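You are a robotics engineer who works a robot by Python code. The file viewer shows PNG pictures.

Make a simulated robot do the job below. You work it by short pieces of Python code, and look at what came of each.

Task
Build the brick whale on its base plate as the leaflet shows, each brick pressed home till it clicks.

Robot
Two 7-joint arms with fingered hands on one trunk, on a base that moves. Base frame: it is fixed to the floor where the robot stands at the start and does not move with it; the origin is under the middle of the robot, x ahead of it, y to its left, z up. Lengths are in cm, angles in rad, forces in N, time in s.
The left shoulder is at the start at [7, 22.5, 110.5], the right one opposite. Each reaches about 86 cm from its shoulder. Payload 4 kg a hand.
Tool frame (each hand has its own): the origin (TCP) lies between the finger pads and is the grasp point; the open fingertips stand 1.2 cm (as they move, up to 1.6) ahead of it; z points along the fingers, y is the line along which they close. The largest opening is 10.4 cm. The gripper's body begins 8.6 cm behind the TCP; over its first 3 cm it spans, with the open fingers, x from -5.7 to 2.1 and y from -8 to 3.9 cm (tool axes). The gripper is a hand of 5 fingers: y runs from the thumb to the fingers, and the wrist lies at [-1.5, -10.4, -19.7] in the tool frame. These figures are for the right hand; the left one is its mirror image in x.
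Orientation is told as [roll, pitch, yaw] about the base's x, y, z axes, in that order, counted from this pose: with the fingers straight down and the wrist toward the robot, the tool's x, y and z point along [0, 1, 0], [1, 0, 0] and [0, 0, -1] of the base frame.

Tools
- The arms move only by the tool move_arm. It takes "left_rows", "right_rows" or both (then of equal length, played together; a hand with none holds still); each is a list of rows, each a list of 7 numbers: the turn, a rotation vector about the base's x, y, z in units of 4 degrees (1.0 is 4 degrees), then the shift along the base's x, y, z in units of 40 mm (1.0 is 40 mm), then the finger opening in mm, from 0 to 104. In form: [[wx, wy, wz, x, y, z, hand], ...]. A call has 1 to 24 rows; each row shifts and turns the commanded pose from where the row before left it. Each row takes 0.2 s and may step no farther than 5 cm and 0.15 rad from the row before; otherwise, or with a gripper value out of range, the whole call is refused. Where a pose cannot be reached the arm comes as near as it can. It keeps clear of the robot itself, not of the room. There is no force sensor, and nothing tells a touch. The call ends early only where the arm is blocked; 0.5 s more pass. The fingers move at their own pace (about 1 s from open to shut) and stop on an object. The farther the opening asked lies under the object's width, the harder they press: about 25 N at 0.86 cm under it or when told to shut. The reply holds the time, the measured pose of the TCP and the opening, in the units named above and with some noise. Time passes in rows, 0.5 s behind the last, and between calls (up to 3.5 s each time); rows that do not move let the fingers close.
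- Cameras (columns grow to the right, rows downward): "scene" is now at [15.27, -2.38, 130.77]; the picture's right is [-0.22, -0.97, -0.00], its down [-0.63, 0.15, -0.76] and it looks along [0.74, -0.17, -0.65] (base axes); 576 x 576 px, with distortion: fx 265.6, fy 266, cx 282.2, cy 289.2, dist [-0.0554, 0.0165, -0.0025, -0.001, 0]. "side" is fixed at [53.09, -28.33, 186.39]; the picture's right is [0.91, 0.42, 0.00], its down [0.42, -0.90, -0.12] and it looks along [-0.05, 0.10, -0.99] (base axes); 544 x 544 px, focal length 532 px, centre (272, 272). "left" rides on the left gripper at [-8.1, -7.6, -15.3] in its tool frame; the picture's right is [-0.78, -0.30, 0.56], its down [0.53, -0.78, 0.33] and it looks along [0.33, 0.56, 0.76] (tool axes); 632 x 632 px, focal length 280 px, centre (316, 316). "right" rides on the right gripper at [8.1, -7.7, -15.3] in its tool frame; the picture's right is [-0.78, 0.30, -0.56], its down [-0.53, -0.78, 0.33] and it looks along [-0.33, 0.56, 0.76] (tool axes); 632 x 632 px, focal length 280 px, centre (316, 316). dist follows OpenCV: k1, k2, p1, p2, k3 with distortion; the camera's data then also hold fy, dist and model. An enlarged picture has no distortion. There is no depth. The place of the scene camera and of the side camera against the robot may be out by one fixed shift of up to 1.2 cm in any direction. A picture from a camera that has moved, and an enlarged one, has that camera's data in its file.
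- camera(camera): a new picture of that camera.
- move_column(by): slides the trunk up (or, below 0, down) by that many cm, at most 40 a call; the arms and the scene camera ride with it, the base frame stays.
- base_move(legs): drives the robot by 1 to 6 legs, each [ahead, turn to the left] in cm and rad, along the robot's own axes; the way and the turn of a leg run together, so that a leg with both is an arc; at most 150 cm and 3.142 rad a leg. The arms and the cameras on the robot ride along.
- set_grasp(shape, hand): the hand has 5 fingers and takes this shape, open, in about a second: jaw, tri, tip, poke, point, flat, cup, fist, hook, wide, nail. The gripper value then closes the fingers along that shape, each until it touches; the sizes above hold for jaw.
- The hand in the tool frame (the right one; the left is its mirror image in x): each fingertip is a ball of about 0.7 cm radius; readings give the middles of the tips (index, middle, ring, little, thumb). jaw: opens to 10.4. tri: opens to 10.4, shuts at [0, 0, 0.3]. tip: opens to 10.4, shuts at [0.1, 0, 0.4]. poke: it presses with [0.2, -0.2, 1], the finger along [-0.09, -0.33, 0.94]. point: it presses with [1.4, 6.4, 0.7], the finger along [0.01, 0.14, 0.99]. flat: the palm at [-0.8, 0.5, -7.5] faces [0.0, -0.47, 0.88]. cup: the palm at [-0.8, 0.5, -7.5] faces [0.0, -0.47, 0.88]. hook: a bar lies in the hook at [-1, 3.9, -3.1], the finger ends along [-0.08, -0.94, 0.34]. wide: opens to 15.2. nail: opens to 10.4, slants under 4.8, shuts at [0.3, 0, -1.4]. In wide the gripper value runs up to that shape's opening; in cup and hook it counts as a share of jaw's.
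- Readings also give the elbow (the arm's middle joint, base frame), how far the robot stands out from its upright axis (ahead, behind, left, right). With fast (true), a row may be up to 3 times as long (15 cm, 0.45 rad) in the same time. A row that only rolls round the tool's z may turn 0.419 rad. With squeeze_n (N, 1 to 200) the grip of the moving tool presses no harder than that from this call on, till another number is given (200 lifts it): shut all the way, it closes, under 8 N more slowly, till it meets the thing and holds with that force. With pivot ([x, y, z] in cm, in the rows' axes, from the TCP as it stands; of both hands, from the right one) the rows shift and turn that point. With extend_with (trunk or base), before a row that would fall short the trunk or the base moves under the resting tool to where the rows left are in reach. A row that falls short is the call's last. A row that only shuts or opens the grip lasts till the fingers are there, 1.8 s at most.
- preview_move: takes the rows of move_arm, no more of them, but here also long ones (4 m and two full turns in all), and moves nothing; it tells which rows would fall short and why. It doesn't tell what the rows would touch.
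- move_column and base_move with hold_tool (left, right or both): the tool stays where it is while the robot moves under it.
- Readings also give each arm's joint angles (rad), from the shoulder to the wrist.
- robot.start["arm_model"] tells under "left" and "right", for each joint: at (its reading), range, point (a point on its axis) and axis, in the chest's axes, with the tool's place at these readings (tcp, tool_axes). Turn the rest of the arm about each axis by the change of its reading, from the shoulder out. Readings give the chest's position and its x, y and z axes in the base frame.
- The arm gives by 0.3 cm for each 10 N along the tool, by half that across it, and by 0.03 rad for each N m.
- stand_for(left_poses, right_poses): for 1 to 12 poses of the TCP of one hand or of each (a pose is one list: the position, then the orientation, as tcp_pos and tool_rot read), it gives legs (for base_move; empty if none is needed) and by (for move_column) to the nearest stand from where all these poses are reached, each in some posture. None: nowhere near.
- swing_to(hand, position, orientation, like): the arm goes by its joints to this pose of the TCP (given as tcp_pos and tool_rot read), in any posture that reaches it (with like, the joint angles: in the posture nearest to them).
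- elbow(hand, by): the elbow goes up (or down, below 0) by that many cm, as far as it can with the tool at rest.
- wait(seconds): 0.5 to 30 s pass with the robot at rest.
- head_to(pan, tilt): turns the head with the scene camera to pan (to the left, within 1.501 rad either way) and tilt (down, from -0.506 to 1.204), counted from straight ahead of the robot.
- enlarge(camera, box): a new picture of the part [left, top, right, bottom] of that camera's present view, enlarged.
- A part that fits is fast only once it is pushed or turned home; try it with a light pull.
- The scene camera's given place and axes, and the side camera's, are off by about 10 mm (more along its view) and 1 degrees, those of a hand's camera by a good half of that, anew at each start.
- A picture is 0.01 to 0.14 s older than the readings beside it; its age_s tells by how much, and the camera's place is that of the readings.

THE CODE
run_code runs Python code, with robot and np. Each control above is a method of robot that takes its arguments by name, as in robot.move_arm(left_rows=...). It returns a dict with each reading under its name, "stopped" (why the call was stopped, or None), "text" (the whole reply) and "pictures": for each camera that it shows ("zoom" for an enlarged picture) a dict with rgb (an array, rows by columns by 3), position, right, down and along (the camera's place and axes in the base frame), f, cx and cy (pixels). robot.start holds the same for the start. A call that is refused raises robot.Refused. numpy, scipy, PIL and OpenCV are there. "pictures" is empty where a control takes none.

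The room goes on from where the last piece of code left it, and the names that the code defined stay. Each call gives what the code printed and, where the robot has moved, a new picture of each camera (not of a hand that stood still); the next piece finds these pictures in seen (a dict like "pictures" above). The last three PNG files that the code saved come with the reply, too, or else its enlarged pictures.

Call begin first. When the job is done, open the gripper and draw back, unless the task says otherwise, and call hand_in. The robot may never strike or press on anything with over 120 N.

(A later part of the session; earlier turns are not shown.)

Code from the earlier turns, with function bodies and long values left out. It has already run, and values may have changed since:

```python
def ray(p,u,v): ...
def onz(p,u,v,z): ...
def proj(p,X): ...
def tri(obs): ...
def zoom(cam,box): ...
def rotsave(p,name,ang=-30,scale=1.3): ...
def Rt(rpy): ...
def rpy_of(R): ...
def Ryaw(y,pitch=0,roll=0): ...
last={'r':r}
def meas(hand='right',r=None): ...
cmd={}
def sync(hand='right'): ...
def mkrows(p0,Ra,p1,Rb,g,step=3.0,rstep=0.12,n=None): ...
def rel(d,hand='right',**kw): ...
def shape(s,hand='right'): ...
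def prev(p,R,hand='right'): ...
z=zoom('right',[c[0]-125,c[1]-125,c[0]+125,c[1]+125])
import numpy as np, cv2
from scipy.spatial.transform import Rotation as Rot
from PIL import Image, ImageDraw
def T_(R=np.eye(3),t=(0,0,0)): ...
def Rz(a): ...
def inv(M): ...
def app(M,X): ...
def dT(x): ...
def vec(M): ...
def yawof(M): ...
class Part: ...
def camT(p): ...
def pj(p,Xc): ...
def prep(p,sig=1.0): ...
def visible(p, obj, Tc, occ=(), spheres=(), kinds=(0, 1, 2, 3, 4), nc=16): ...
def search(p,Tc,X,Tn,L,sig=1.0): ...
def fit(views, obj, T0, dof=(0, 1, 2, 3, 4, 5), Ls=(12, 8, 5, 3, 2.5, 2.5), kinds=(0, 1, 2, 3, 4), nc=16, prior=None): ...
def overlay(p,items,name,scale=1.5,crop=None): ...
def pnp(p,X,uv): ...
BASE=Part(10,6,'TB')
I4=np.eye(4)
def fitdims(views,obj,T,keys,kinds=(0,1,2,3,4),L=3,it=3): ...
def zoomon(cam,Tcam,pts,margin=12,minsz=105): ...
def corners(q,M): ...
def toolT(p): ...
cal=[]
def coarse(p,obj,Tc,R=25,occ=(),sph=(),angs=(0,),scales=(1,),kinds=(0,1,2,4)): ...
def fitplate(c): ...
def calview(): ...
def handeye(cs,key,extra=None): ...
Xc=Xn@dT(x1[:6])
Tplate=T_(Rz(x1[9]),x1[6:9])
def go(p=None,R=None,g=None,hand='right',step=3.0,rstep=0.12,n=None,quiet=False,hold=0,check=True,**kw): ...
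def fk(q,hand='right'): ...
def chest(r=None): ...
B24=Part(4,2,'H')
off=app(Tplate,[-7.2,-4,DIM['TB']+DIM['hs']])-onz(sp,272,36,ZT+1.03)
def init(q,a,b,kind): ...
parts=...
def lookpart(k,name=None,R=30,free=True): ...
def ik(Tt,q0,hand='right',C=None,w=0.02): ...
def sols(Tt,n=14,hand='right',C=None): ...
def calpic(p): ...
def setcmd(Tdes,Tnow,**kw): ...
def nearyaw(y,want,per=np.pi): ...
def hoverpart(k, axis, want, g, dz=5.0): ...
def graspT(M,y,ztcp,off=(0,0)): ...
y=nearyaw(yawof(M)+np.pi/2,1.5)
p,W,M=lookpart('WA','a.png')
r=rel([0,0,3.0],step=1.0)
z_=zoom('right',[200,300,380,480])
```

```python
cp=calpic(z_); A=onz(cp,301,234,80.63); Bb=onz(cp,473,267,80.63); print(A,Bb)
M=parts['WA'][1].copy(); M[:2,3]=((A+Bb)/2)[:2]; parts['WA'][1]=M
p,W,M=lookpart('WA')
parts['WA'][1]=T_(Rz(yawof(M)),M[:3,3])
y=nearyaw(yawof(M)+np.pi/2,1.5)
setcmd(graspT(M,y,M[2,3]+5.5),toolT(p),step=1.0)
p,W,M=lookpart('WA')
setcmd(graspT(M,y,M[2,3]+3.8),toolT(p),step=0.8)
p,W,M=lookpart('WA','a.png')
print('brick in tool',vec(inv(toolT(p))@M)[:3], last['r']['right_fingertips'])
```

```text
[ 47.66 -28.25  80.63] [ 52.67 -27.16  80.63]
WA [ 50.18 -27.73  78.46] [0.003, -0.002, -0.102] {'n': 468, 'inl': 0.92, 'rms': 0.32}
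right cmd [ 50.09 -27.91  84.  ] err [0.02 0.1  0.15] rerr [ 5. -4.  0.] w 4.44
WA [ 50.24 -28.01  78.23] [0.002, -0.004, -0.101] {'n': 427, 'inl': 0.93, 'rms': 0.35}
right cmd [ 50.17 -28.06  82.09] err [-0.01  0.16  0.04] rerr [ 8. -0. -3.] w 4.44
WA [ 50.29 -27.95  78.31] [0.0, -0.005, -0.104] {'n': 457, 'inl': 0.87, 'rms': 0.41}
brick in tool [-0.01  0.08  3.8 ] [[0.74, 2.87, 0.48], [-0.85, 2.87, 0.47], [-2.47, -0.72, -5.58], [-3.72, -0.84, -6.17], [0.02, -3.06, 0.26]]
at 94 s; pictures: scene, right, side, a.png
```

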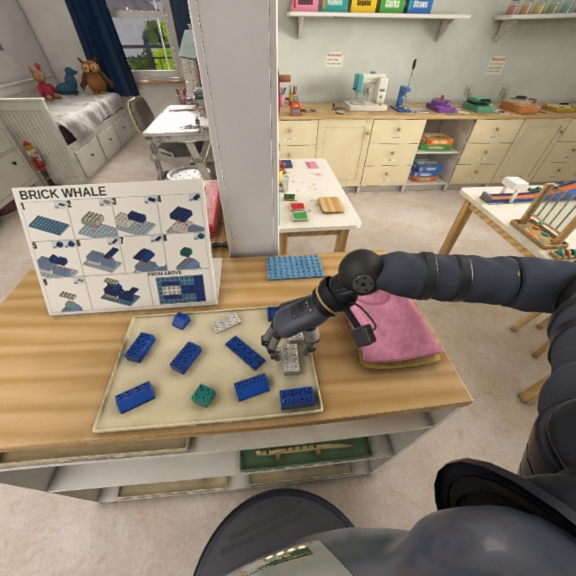

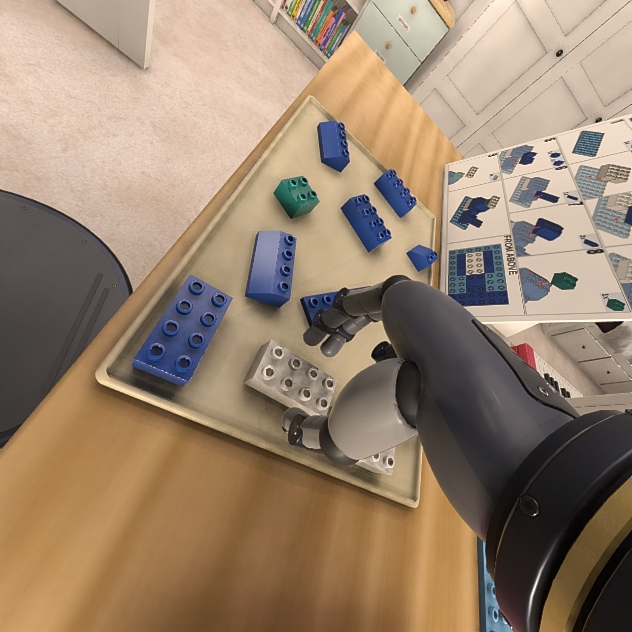

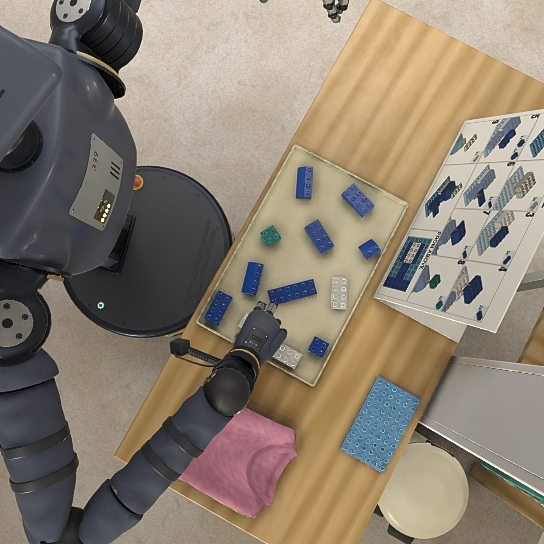

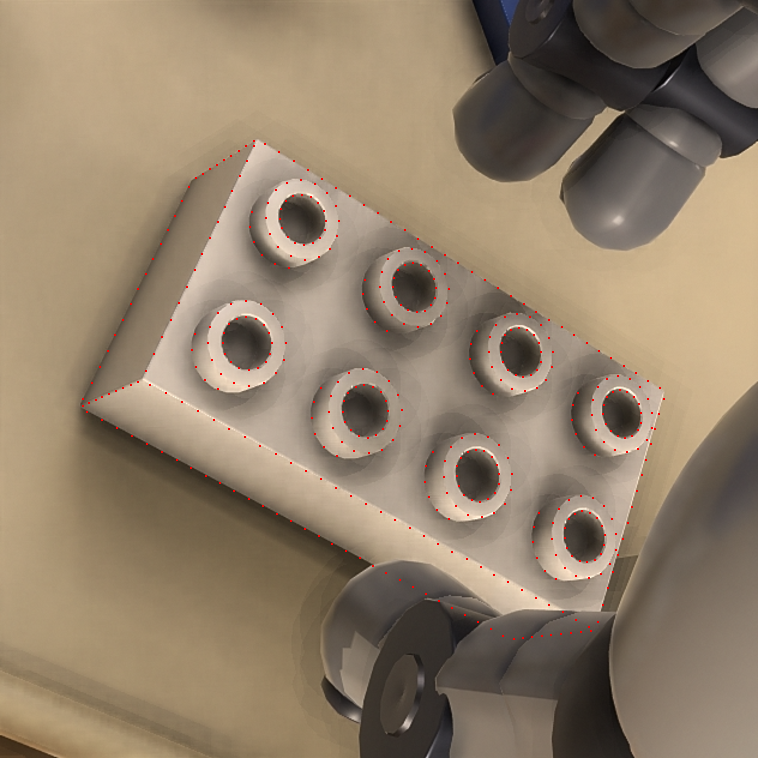

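```python
setcmd(graspT(M,y,M[2,3]+1.8),toolT(p),step=0.7)
p,W,M=lookpart('WA')
b=vec(inv(toolT(p))@M)[:3]; print('brick in tool',b)
assert abs(b[0])<0.3 and abs(b[1])<0.3
r=go(g=0,squeeze_n=30); print(r['right_fingertips'])
p,W,M=lookpart('WA','a.png'); print('brick in tool',vec(inv(toolT(p))@M)[:3])
G=inv(toolT(p))@M
rel([0,0,4],step=1.0)
def fingersph(Tt=I4):
    f=np.array(last['r']['right_fingertips']); S=[(app(Tt,f[k]),0.85) for k in(0,1,4)]
    th=f[4]
    for d,rr in(([0,-0.5,-1.2],1.0),([0,-0.8,-2.4],1.0),([0,-1.0,-3.6],1.0)): S.append((app(Tt,th+d),rr))
    return S
def inhand(q,G,name=None,R=20,p=None):
    if p is None: p=zoomon('right',Xc,corners(q,G),margin=10)
    W=inv(Xc); Tc=coarse(p,[(q,I4)],W@G,R=R,angs=(-0.03,0,0.03))
    G2,info=fit([(p,W,[],fingersph())],[(q,I4)],Xc@Tc,Ls=(7,5,4,3,2.5,2.5))
    print('in hand',G2[:3,3],'up axis (mrad)',np.round(1000*G2[:2,2]),'yaw',round(yawof(G2),4),info)
    if name: overlay(p,[([(q,I4)],W@G2,[],'red')],name,scale=1.2)
    return G2
G=inhand(B24,G,'b.png')
```

```text
right cmd [ 50.17 -27.97  80.09] err [ 0.31 -0.1   0.  ] rerr [ 9. -1. -3.] w 4.44
WA [ 50.22 -27.78  78.41] [0.002, -0.003, -0.103] {'n': 468, 'inl': 0.8, 'rms': 0.39}
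brick in tool [0.15 0.14 1.72]
right cmd [ 50.17 -27.97  80.09] err [ 0.09  0.01 -0.14] rerr [ 9. -1. -3.] w 2.34
[[0.93, 1.92, 0.4], [-0.94, 1.85, 0.36], [-2.45, -0.8, -6.13], [-3.59, -0.84, -6.71], [0.06, -2.08, 0.25]]
WA [ 50.37 -28.11  78.27] [-0.004, -0.01, -0.103] {'n': 442, 'inl': 0.73, 'rms': 0.38}
brick in tool [-0.   -0.15  1.65]
right cmd [ 50.17 -27.97  84.09] err [0.18 0.09 0.13] rerr [ 9. -1. -3.] w 2.27
in hand [ 0.01 -0.14  1.66] up axis (mrad) [ 2. 12.] yaw 3.1235 {'n': 387, 'inl': 0.79, 'rms': 0.38}
at 97 s; pictures: scene, right, side, a.png, b.png
```

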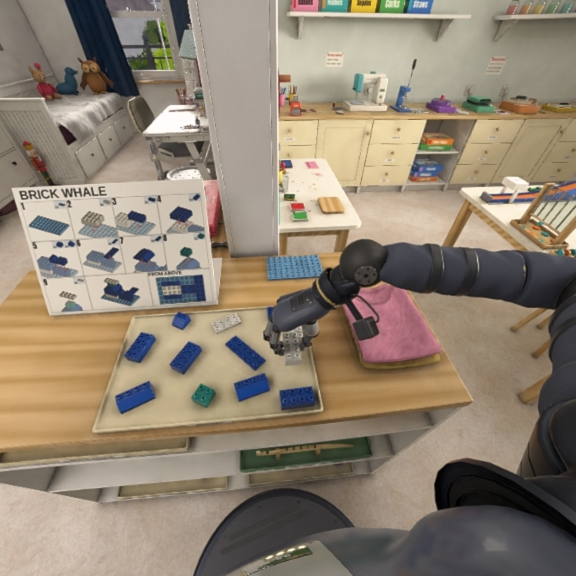

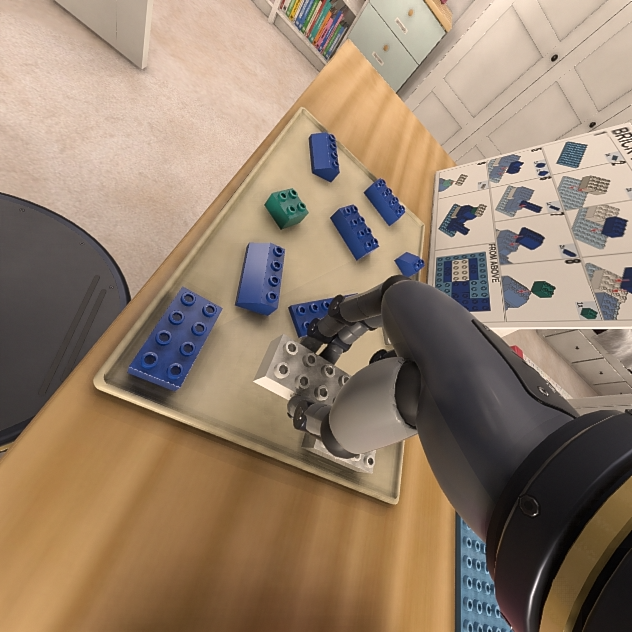

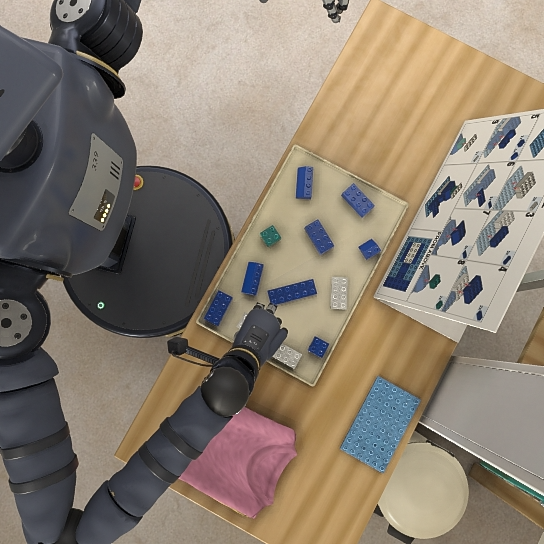

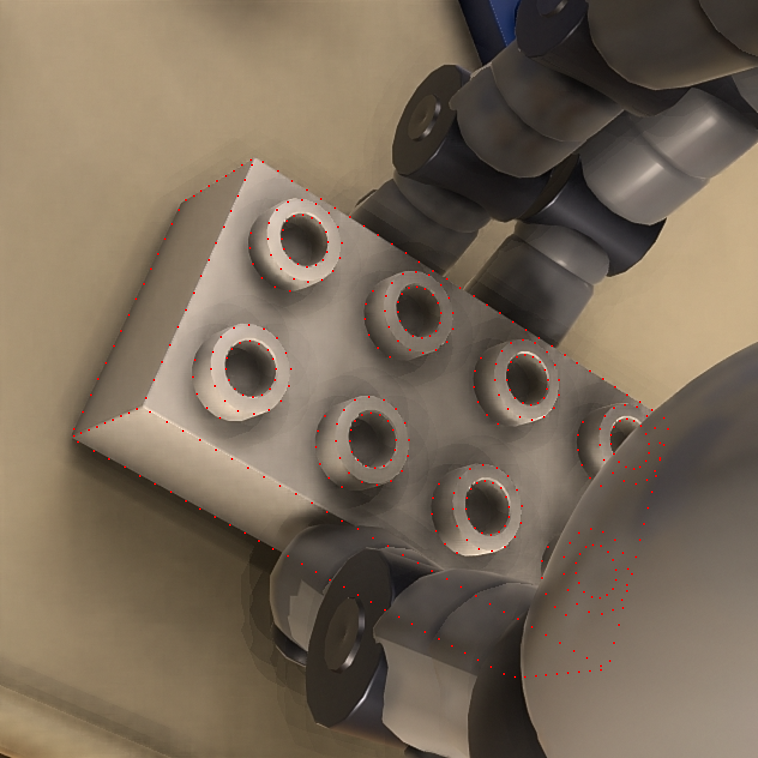

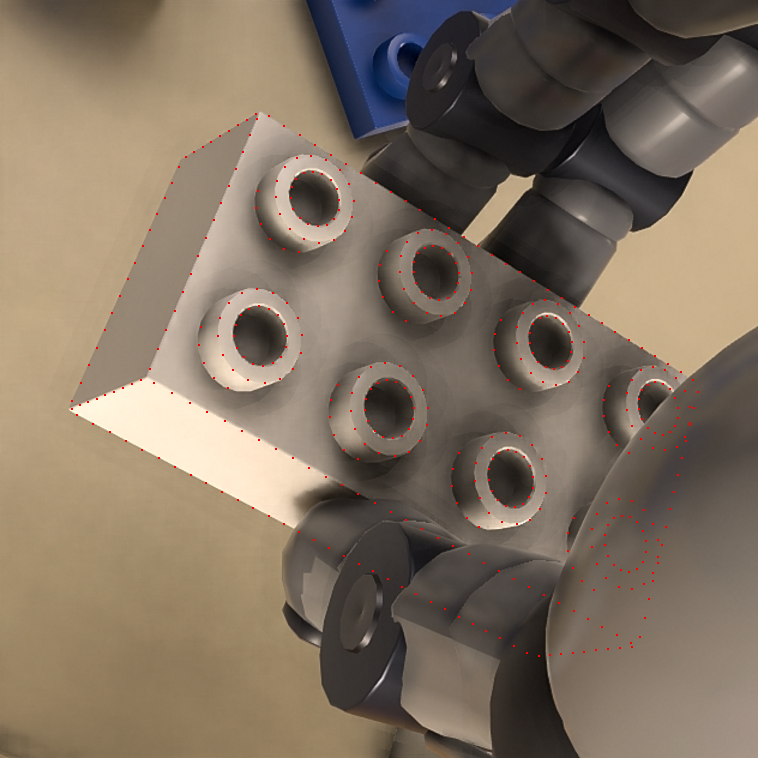

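```python
def vline(obs):
    A=np.zeros((2,2));b=np.zeros(2)
    for p,u,v in obs:
        o,d=ray(calpic(p),u,v); d=d[:2]/np.linalg.norm(d[:2]); M=np.eye(2)-np.outer(d,d); A+=M;b+=M@o[:2]
    return np.linalg.solve(A,b)
print('groove',vline([(cal[3]['p'],471,178),(cal[3]['p'],630,14),(z,289,127),(z,357,2),(cal[10]['p'],128,99),(cal[10]['p'],146,2),(cal[12]['p'],270,128),(cal[4]['p'],523,262)]))
print('corner',vline([(cal[3]['p'],480,213),(z,316,148),(cal[10]['p'],172,103),(cal[12]['p'],310,143),(cal[4]['p'],522,283)]))
rel([0,0,5])
go([62,-36,89],Ryaw(-0.068))
sp2=zoom('side',[270,360,380,470]); 
Ws=inv(T_(t=off)@camT(sp2)); mp,mR=meas()
im=Image.fromarray(sp2['rgb']).resize((1088,1088)); d=ImageDraw.Draw(im)
for yy in(3,4,5,6,7):
    uv=pj(sp2,app(Ws@T_(mR,mp),[[-4,yy,-4],[2,yy,-4]]))*2; d.line([tuple(x) for x in uv],fill='red'); d.text(tuple(uv[1]),str(yy),fill='yellow')
im.save('a.png')
```

```text
groove [ 87.7  -29.65]
corner [ 87.5  -30.97]
right cmd [ 50.17 -27.97  89.09] err [ 0.15 -0.08  0.01] rerr [ 9. -1. -3.] w 2.27
right cmd [ 62. -36.  89.] err [ 0.17  0.07 -0.07] rerr [ 5. -6.  0.] w 2.18
at 101 s; pictures: scene, right, side, a.png
```

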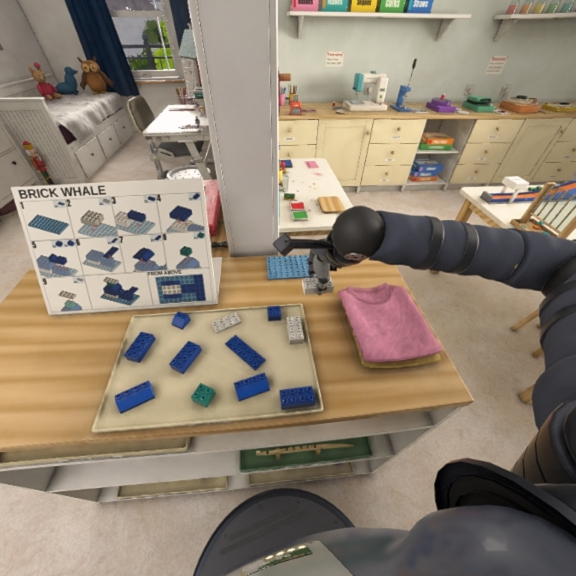

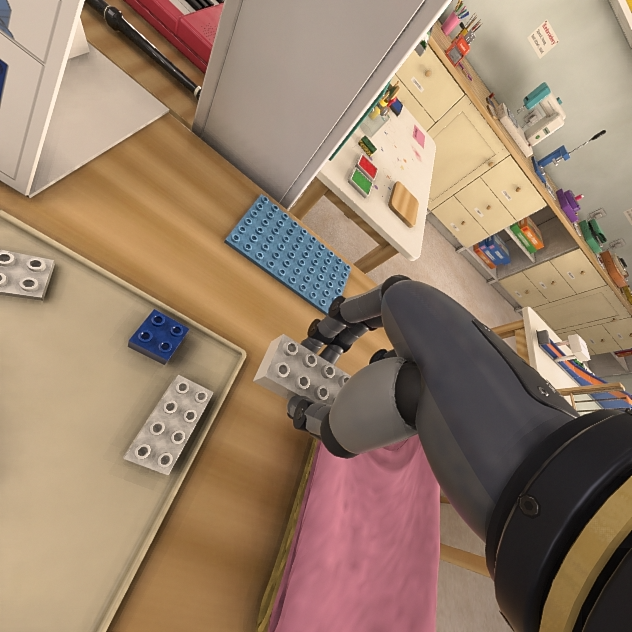

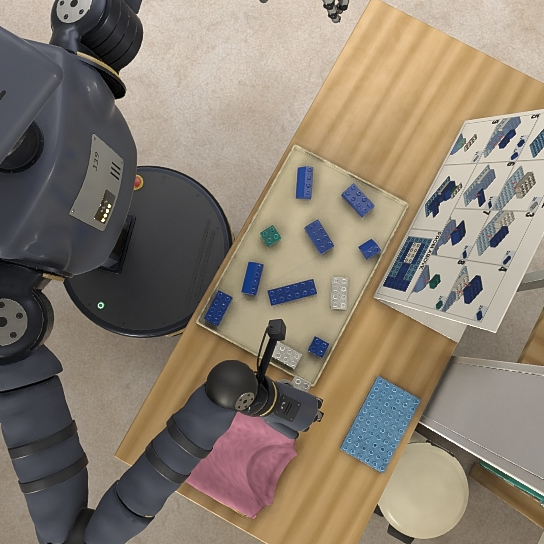

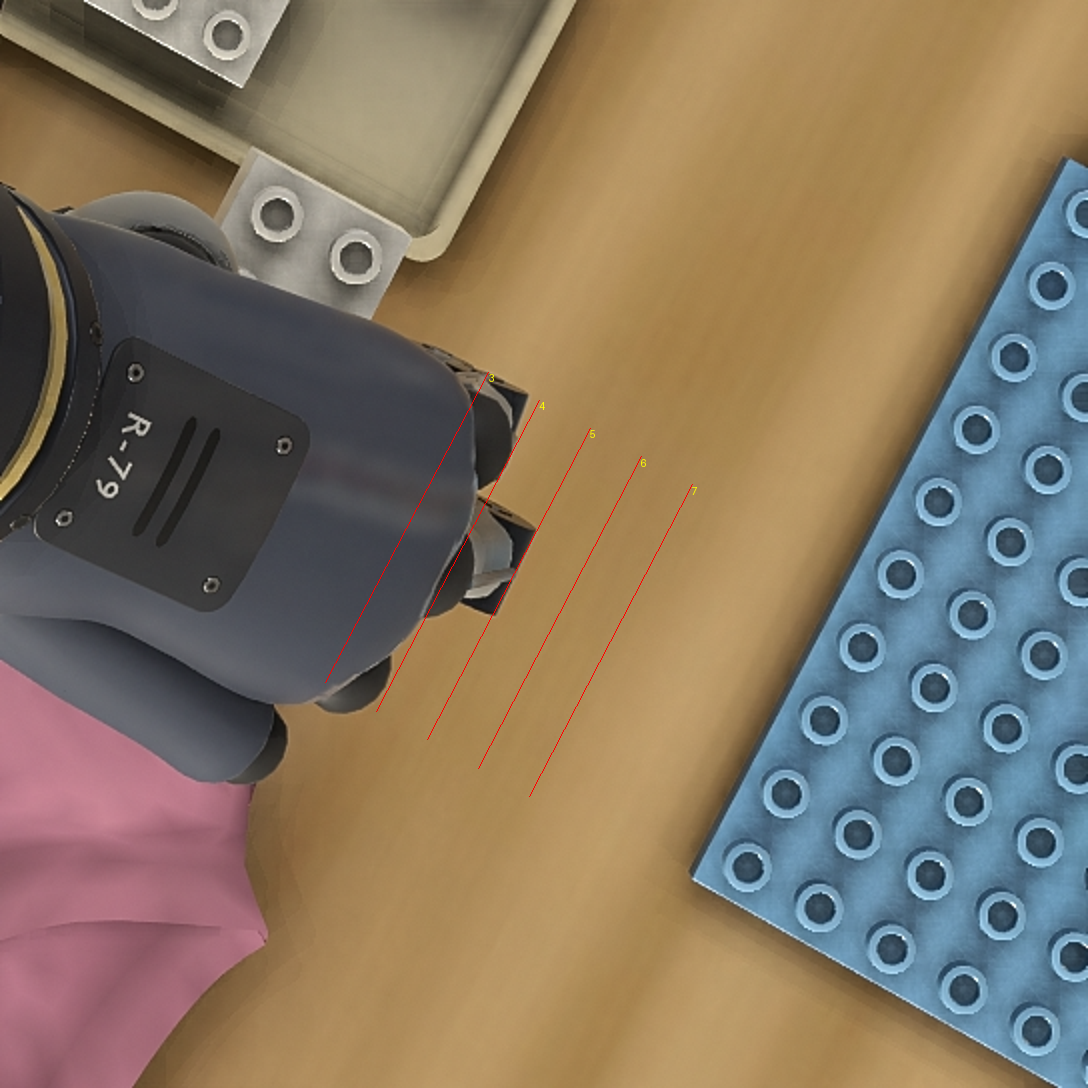

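```python
built=[(BASE,I4)]
def slot(i0,i1,j0,j1,layer,rot=0.0):
    return T_(Rz(rot),[((i0+i1)/2-4.5)*1.6,((j0+j1)/2-2.5)*1.6,0.62+1.92*layer])
st={}
def settarget(q,Tt,G,wantyaw,per=np.pi):
    best=None
    for k in range(int(round(2*np.pi/per))):
        M=Tt@T_(Rz(k*per)); y=rpy_of((Tplate@M@inv(G))[:3,:3])[2]; e=abs((y-wantyaw+np.pi)%(2*np.pi)-np.pi)
        if best is None or e<best[0]: best=(e,M,y)
    st.update(q=q,Tt=best[1],G=G); print('tool yaw',round(best[2],3))
def thenar(): return [(app(Xc,np.array([0.225,0.35,1])*11),2.1),(app(Xc,np.array([0.55,0.3,1])*10),3.2)]
def handsph(): return fingersph()+thenar()
def lookplate(p,held=None,R=16):
    # plate pose in the tool frame
    Tt=toolT(p); T0=inv(Tt)@Tplate; W=inv(Xc); occ=[held] if held else []
    sph=handsph()
    Tc=coarse(p,built,W@T0,R=R,occ=[(q,W@M) for q,M in occ],sph=[(app(W,c),r) for c,r in sph],scales=(0.99,1,1.01))
    return fit([(p,W,occ,sph)],built,Xc@Tc,Ls=(5,4,3,2.5),nc=12)
def measure(name=None,R=16,hand=True):
    global Tplate
    q=st['q']; mp,mR=meas(); Tm=T_(mR,mp)
    if hand:
        p2=zoomon('right',Xc,corners(q,st['G']),margin=8); W=inv(Xc)
        Tc=coarse(p2,[(q,I4)],W@st['G'],R=14,angs=(-0.02,0,0.02),sph=[(app(W,c),r) for c,r in handsph()])
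        G,i2=fit([(p2,W,[],handsph())],[(q,I4)],Xc@Tc,Ls=(7,5,4,3,2.5,2.5)); st['G']=G
    else: G=st['G']; i2=None
    pts=app(inv(Tm@Xc),corners(BASE,Tplate)); uv=pj({'f':280.2,'cx':316,'cy':316},pts)
    l=max(0,uv[:,0].min()-8); rr=min(385,uv[:,0].max()+8); t=max(0,uv[:,1].min()-8); bt=min(632,uv[:,1].max()+8); s=max(rr-l,bt-t,120); cx_=np.clip((l+rr)/2,s/2,632-s/2); cy_=np.clip((t+bt)/2,s/2,632-s/2)
    p=zoom('right',[cx_-s/2,cy_-s/2,cx_+s/2,cy_+s/2])
    Pt,i1=lookplate(p,(q,G),R)
    Tp=toolT(p)@Pt; E=inv(Pt@T_(t=st['Tt'][:3,3]))@G@inv(T_(st['Tt'][:3,:3])); st.update(Pt=Pt,E=E,tool=toolT(p),p=p)
    if i1['inl']>0.6: Tplate=T_(Rz(yawof(Tp)),Tp[:3,3])
    print('off(i,j,up)',np.round(E[:3,3],3).tolist(),'rot mrad',np.round(1000*vec(E)[3:]),'| G',G[:3,3],'| plate',Tp[:3,3],round(yawof(Tp),3),'|',i1['inl'],i1['n'],i2 and i2['inl'])
    if name: overlay(p,[(built,inv(Xc)@Pt,[(q,inv(Xc)@G)],'red'),([(q,I4)],inv(Xc)@G,[],'lime')],name,scale=1.4)
    return E
def correct(h,gain=1.0,rot=True,step=0.5,**kw):
    # move so that the held part is h above its seat
    Pt=st['Pt']; G=st['G']; want=Pt@T_(t=[0,0,h])@st['Tt']
    c=cmd['right']; C=T_(c['R'],c['p'])
    if not rot: want=T_(G[:3,:3],want[:3,3])
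    D=want@inv(G); N=C@dT(vec(D)*gain)
    return go(N[:3,3],N[:3,:3],step=step,rstep=0.03,quiet=True,**kw)
def above(h):
    N=Tplate@T_(t=[0,0,h])@st['Tt']@inv(st['G']); mp,mR=meas(); c=cmd['right']
    return N[:3,3],N[:3,:3]
G=inhand(B24,G)
settarget(B24,slot(1,4,3,4,0),G,0)
P_,R_=above(6); go(P_+[-2,0,0],R_)
measure()
P_,R_=above(2.2); go(P_+[-0.5,0,0],R_,step=1.0)
measure('a.png');
```

```text
in hand [-0.01 -0.15  1.67] up axis (mrad) [13. 10.] yaw 3.1314 {'n': 384, 'inl': 0.79, 'rms': 0.39}
tool yaw -0.078
right cmd [ 80.16 -31.65  86.24] err [ 0.03 -0.13  0.06] rerr [-1. -3. -5.] w 2.19
off(i,j,up) [0.268, -1.995, 5.959] rot mrad [-4. -0. -4.] | G [-0.01 -0.15  1.67] | plate [ 80.33 -34.91  77.89] -1.639 | 0.87 1121 0.85
right cmd [ 81.78 -31.85  82.38] err [0.15 0.01 0.03] rerr [-1. -0. -5.] w 2.19
off(i,j,up) [0.347, -0.426, 2.142] rot mrad [-5.  0. -6.] | G [-0.01 -0.15  1.67] | plate [ 80.44 -34.69  77.85] -1.638 | 0.9 1107 0.84
at 105 s; pictures: scene, right, side, a.png
```

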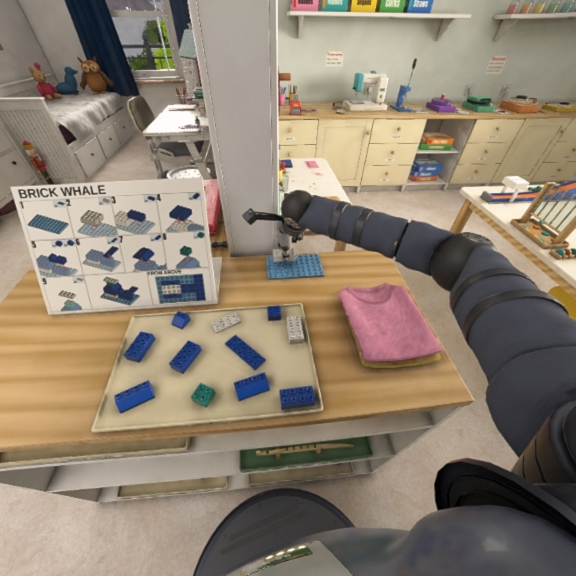

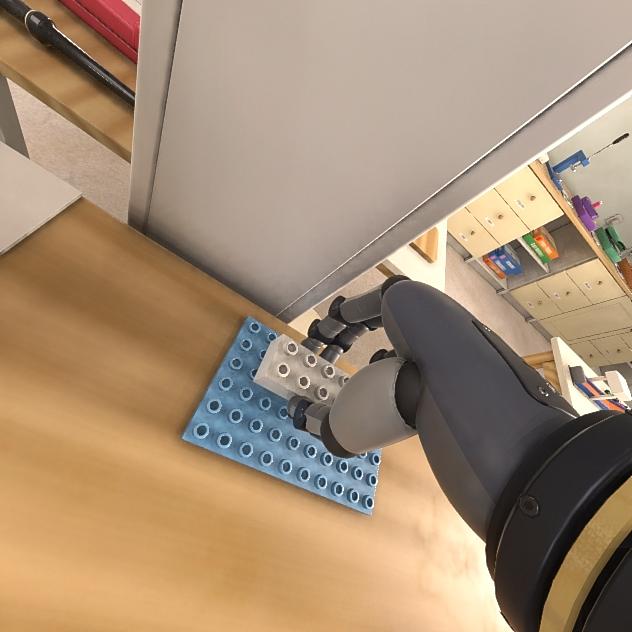

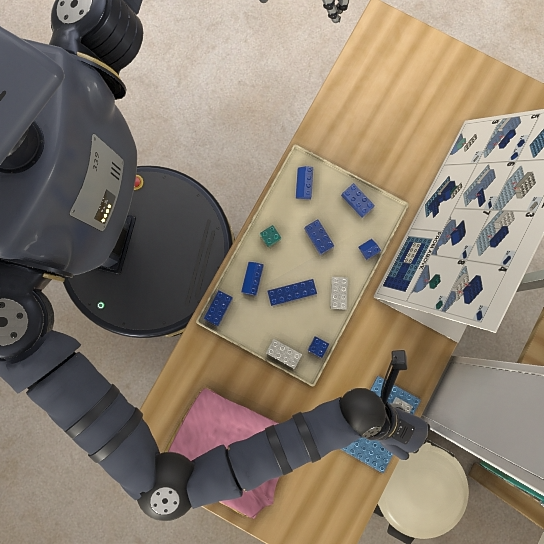

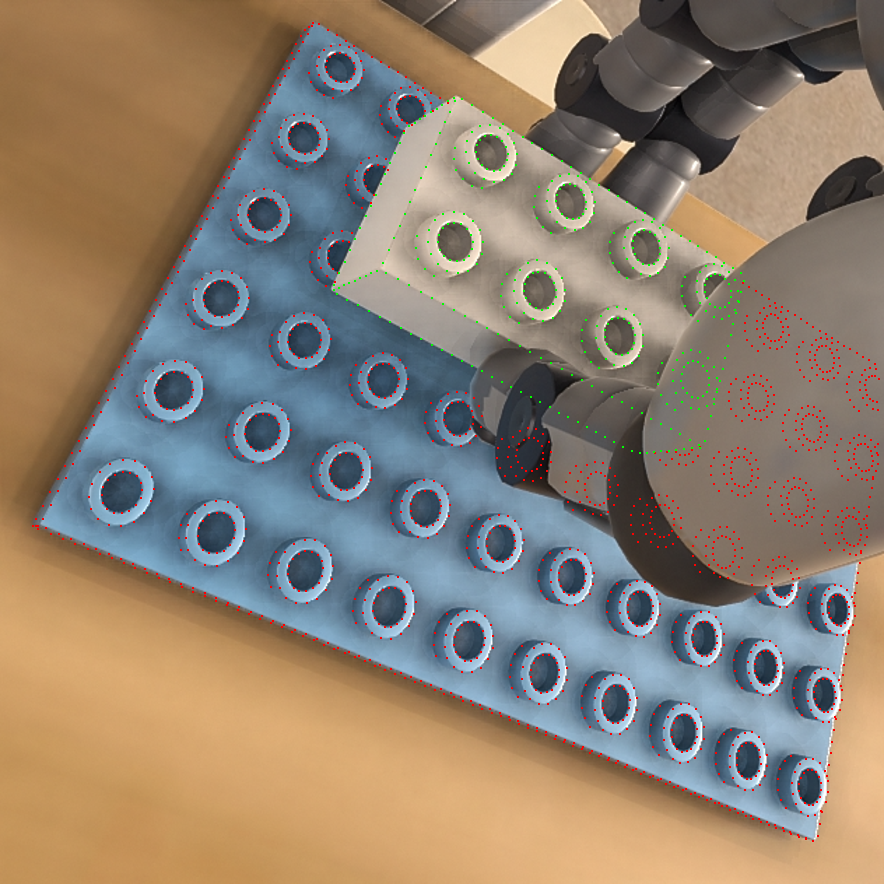

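```python
correct(1.2); measure()
correct(0.7); measure()
correct(0.6); measure('a.png');
```

```text
off(i,j,up) [-0.158, 0.104, 1.304] rot mrad [6. 0. 3.] | G [-0.01 -0.15  1.67] | plate [ 80.25 -34.75  77.81] -1.64 | 0.88 1088 0.83
off(i,j,up) [-0.079, -0.004, 0.653] rot mrad [-3.  1.  4.] | G [-0.01 -0.15  1.67] | plate [ 80.33 -34.77  77.88] -1.638 | 0.89 1061 0.85
off(i,j,up) [-0.041, -0.049, 0.566] rot mrad [-3.  1. -5.] | G [-0.01 -0.15  1.67] | plate [ 80.42 -34.79  77.88] -1.638 | 0.89 1053 0.84
at 107 s; pictures: scene, right, side, a.png
```

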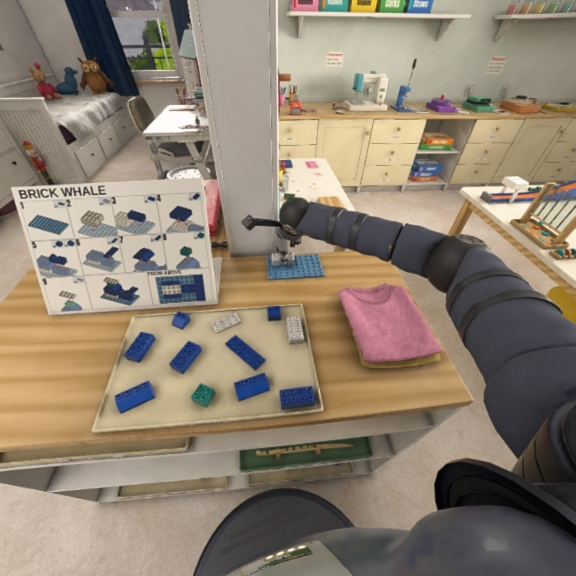

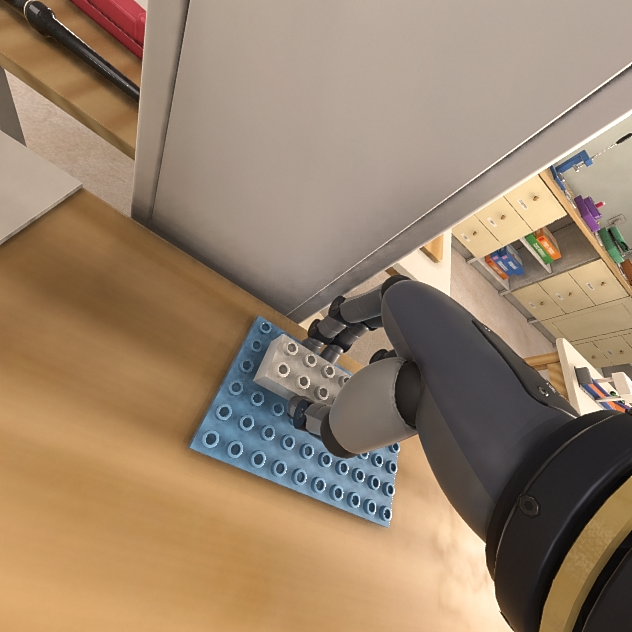

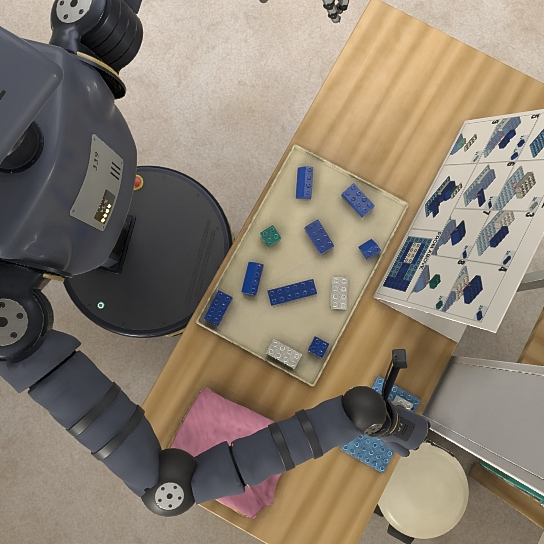

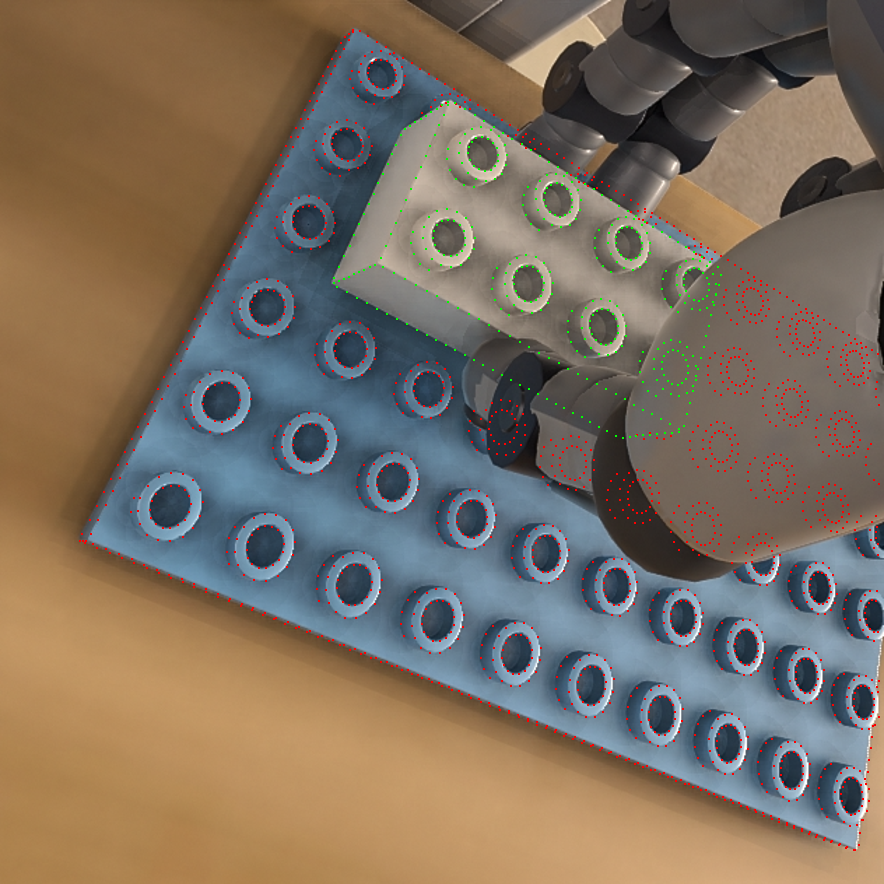

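```python
def nudge(dz,gain=0.6,rgain=0.5,n=None,**kw):
    # shift down by dz, with a share of the measured sideways and turn error taken out
    E=st['E']; Rp=Tplate[:3,:3]; c=cmd['right']
    d=Rp@np.r_[-gain*E[:2,3],0]+[0,0,-dz]; Rr=Rot.from_rotvec(-rgain*(Rp@vec(E)[3:])).as_matrix()
    return go(c['p']+d,Rr@c['R'],step=0.25,n=n,quiet=True,**kw)
nudge(0.25); measure(); print(cmd['right']['p'])
nudge(0.25); measure(); print(cmd['right']['p'])
nudge(0.25,gain=0,rgain=0); measure('a.png'); print(cmd['right']['p'],last['r']['right_fingertips'])
```

```text
off(i,j,up) [0.019, -0.038, 0.461] rot mrad [-2.  1. -5.] | G [-0.01 -0.15  1.67] | plate [ 80.35 -34.8   77.82] -1.638 | 0.89 1056 0.85
[ 82.14 -31.78  80.53]
off(i,j,up) [0.019, 0.023, 0.319] rot mrad [ 3. -0. -1.] | G [ 0.   -0.18  1.64] | plate [ 80.29 -34.85  77.93] -1.64 | 0.89 1059 0.87
[ 82.16 -31.77  80.28]
off(i,j,up) [0.02, 0.023, 0.306] rot mrad [ 7. -0. -1.] | G [-0.   -0.17  1.63] | plate [ 80.31 -34.84  77.88] -1.641 | 0.89 1062 0.86
[ 82.16 -31.77  80.03] [[0.89, 1.87, 0.34], [-0.95, 1.96, 0.36], [-2.49, -0.52, -6.57], [-3.76, -0.52, -7.0], [0.06, -2.08, 0.25]]
at 109 s; pictures: scene, right, side, a.png
```

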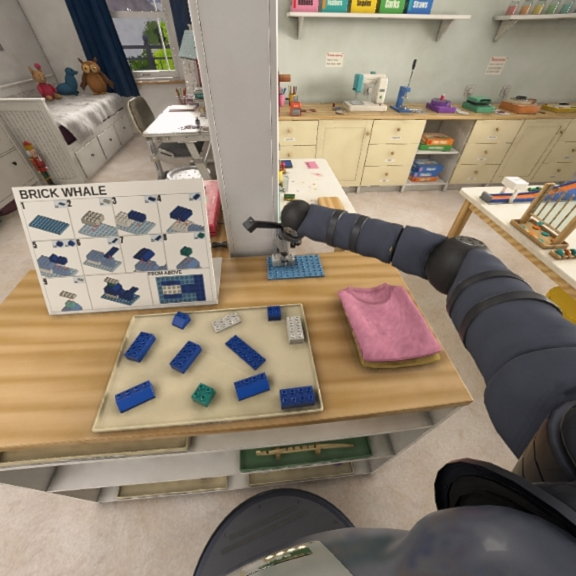

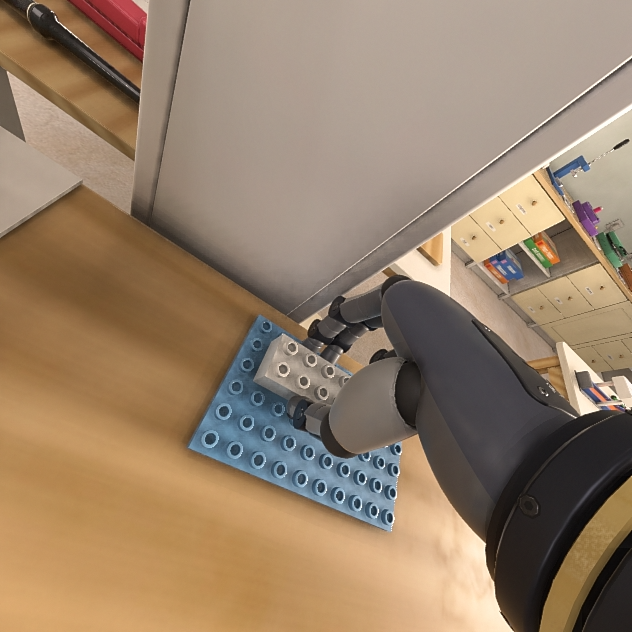

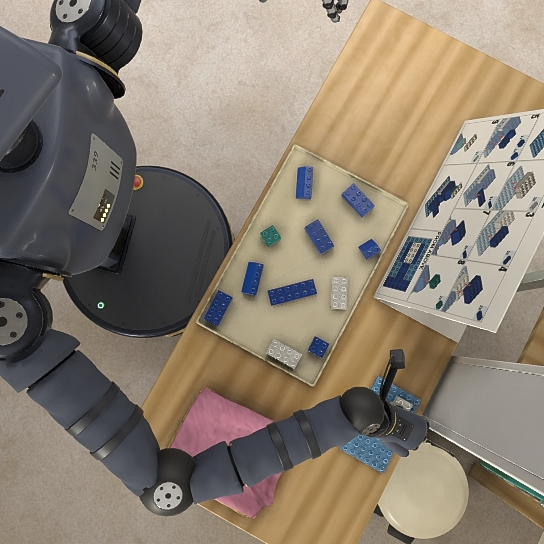

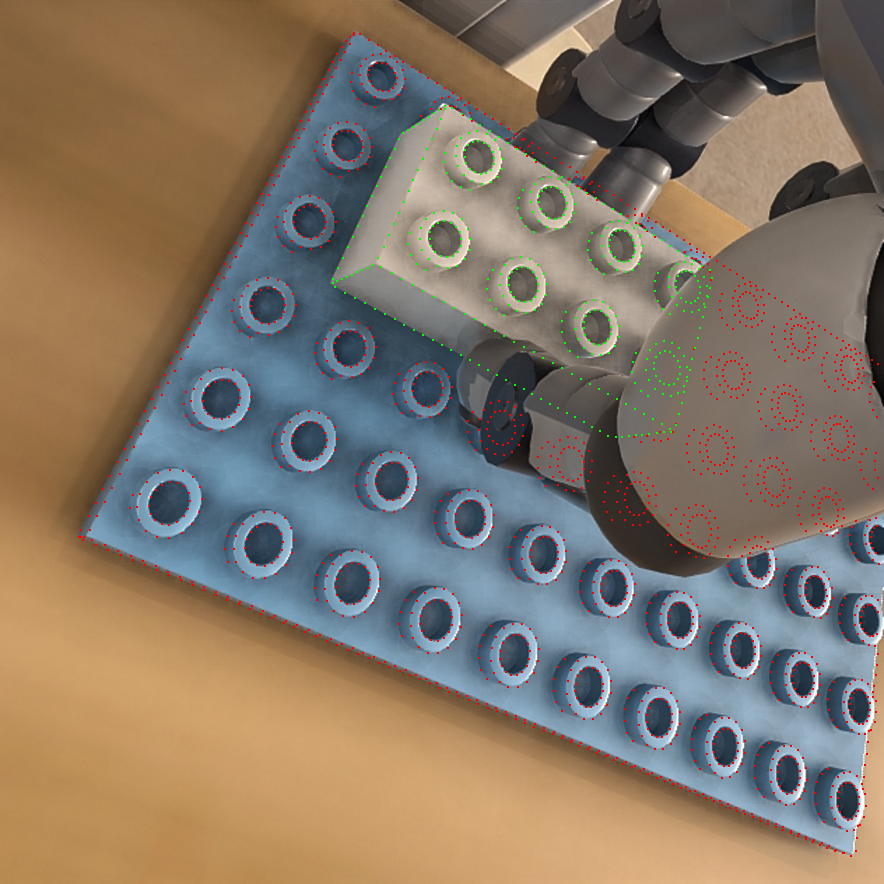

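```python
for i in range(5):
    nudge(0.25,gain=0,rgain=0); E=measure('a.png'); print('   cmd',cmd['right']['p'],'meas',meas()[0],last['r']['right_fingertips'][0],last['r']['right_fingertips'][4])
    if E[2,3]<0.07 or st['G'][2,3]<1.3: break
```

```text
off(i,j,up) [0.018, 0.023, 0.298] rot mrad [ 9. -1. -1.] | G [-0.   -0.2   1.61] | plate [ 80.3  -34.84  77.88] -1.642 | 0.89 1043 0.86
   cmd [ 82.16 -31.77  79.78] meas [ 82.17 -31.75  80.57] [0.94, 2.0, 0.37] [0.01, -2.23, 0.35]
off(i,j,up) [0.016, 0.021, 0.285] rot mrad [15. -2. -1.] | G [-0.   -0.19  1.57] | plate [ 80.14 -34.8   77.84] -1.642 | 0.89 1042 0.85
   cmd [ 82.16 -31.77  79.53] meas [ 82.17 -31.75  80.53] [0.94, 2.0, 0.37] [0.01, -2.23, 0.35]
off(i,j,up) [0.02, 0.024, 0.275] rot mrad [14. -2. -1.] | G [-0.   -0.2   1.56] | plate [ 80.15 -34.78  77.82] -1.641 | 0.9 1040 0.84
   cmd [ 82.16 -31.77  79.28] meas [ 82.31 -31.73  80.48] [0.94, 2.0, 0.37] [0.01, -2.23, 0.35]
off(i,j,up) [0.02, 0.024, 0.265] rot mrad [16. -3. -1.] | G [-0.   -0.21  1.54] | plate [ 80.27 -34.87  77.85] -1.64 | 0.89 1034 0.86
   cmd [ 82.16 -31.77  79.03] meas [ 82.31 -31.73  80.45] [0.95, 1.76, 0.36] [0.01, -2.23, 0.35]
off(i,j,up) [0.021, 0.026, 0.186] rot mrad [26. -6. -1.] | G [-0.   -0.2   1.54] | plate [ 80.21 -34.82  77.81] -1.639 | 0.89 1054 0.87
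   cmd [ 82.16 -31.77  78.78] meas [ 82.37 -31.65  80.31] [0.84, 1.91, 0.39] [-0.07, -2.05, 0.22]
at 111 s; pictures: scene, right, side, a.png
```

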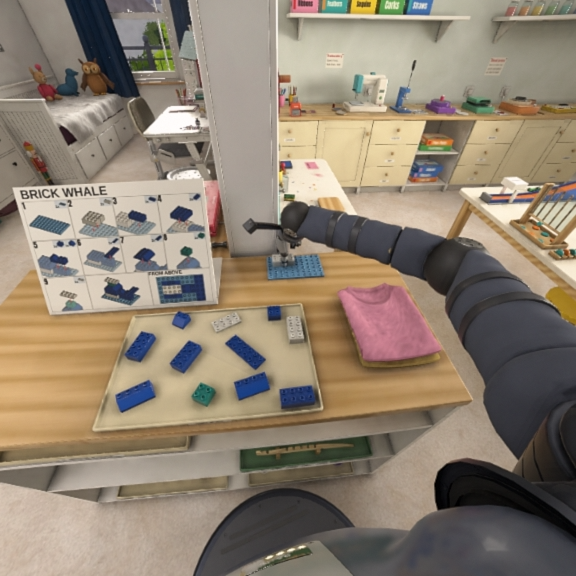

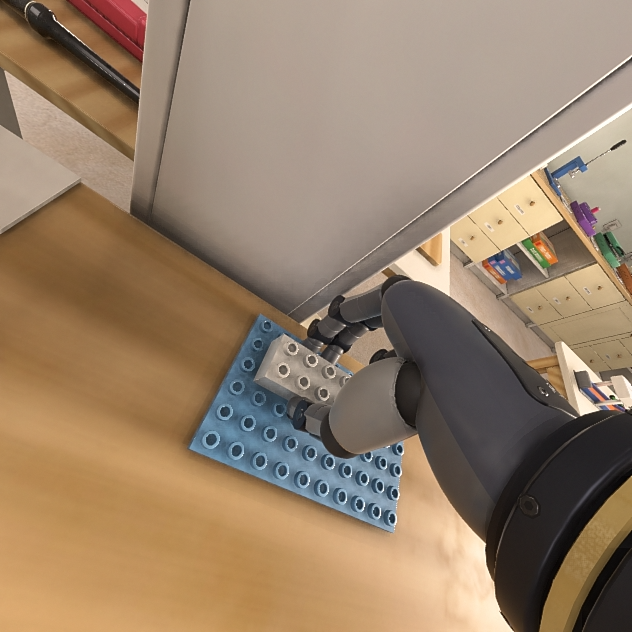

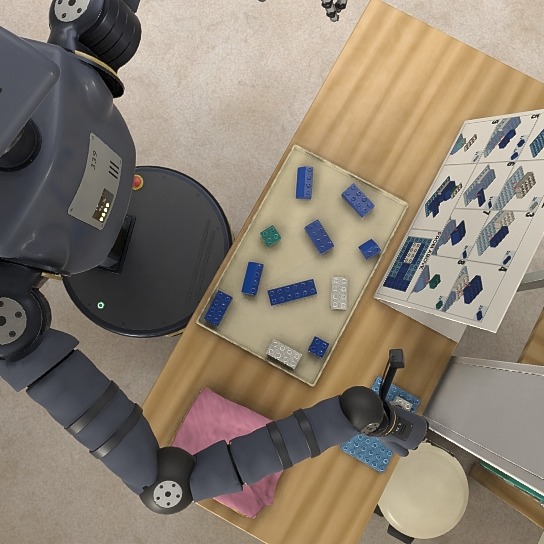

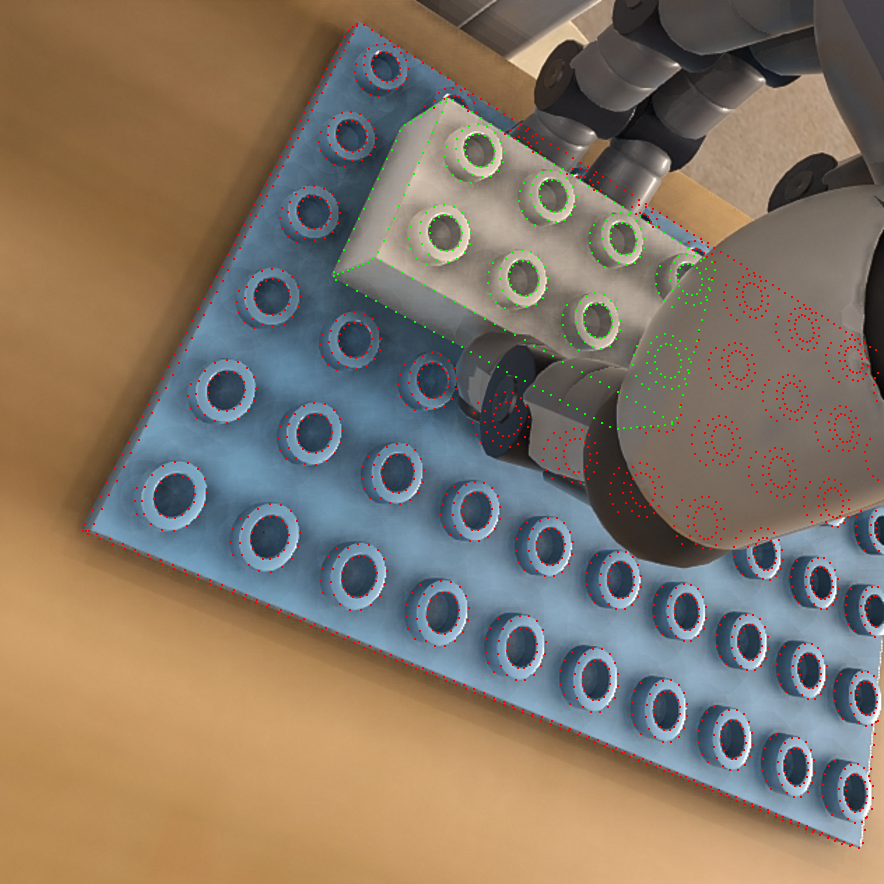

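```python
def defl(): return meas()[0][2]-cmd['right']['p'][2]
for i in range(4):
    nudge(0.17,gain=0,rgain=0); E=measure('a.png'); print('   cmd',cmd['right']['p'],'defl',round(defl(),2))
    if E[2,3]<0.03 or st['G'][2,3]<1.3 or defl()>2.2: break
```

```text
off(i,j,up) [0.021, 0.03, 0.088] rot mrad [25.  9. -1.] | G [ 0.02 -0.19  1.54] | plate [ 80.23 -34.79  77.89] -1.639 | 0.89 1036 0.83
   cmd [ 82.16 -31.77  78.61] defl 1.69
off(i,j,up) [0.021, 0.028, 0.091] rot mrad [25.  9. -1.] | G [ 0.01 -0.2   1.52] | plate [ 80.23 -34.8   77.89] -1.639 | 0.89 1040 0.86
   cmd [ 82.16 -31.77  78.44] defl 1.85
off(i,j,up) [0.021, 0.029, 0.09] rot mrad [25.  9. -1.] | G [ 0.01 -0.2   1.52] | plate [ 80.23 -34.79  77.89] -1.639 | 0.89 1039 0.88
   cmd [ 82.16 -31.77  78.27] defl 2.02
off(i,j,up) [0.021, 0.029, 0.087] rot mrad [24.  9. -0.] | G [ 0.01 -0.2   1.52] | plate [ 80.22 -34.78  77.89] -1.639 | 0.89 1037 0.86
   cmd [ 82.16 -31.77  78.1 ] defl 2.18
at 113 s; pictures: scene, side, a.png
```

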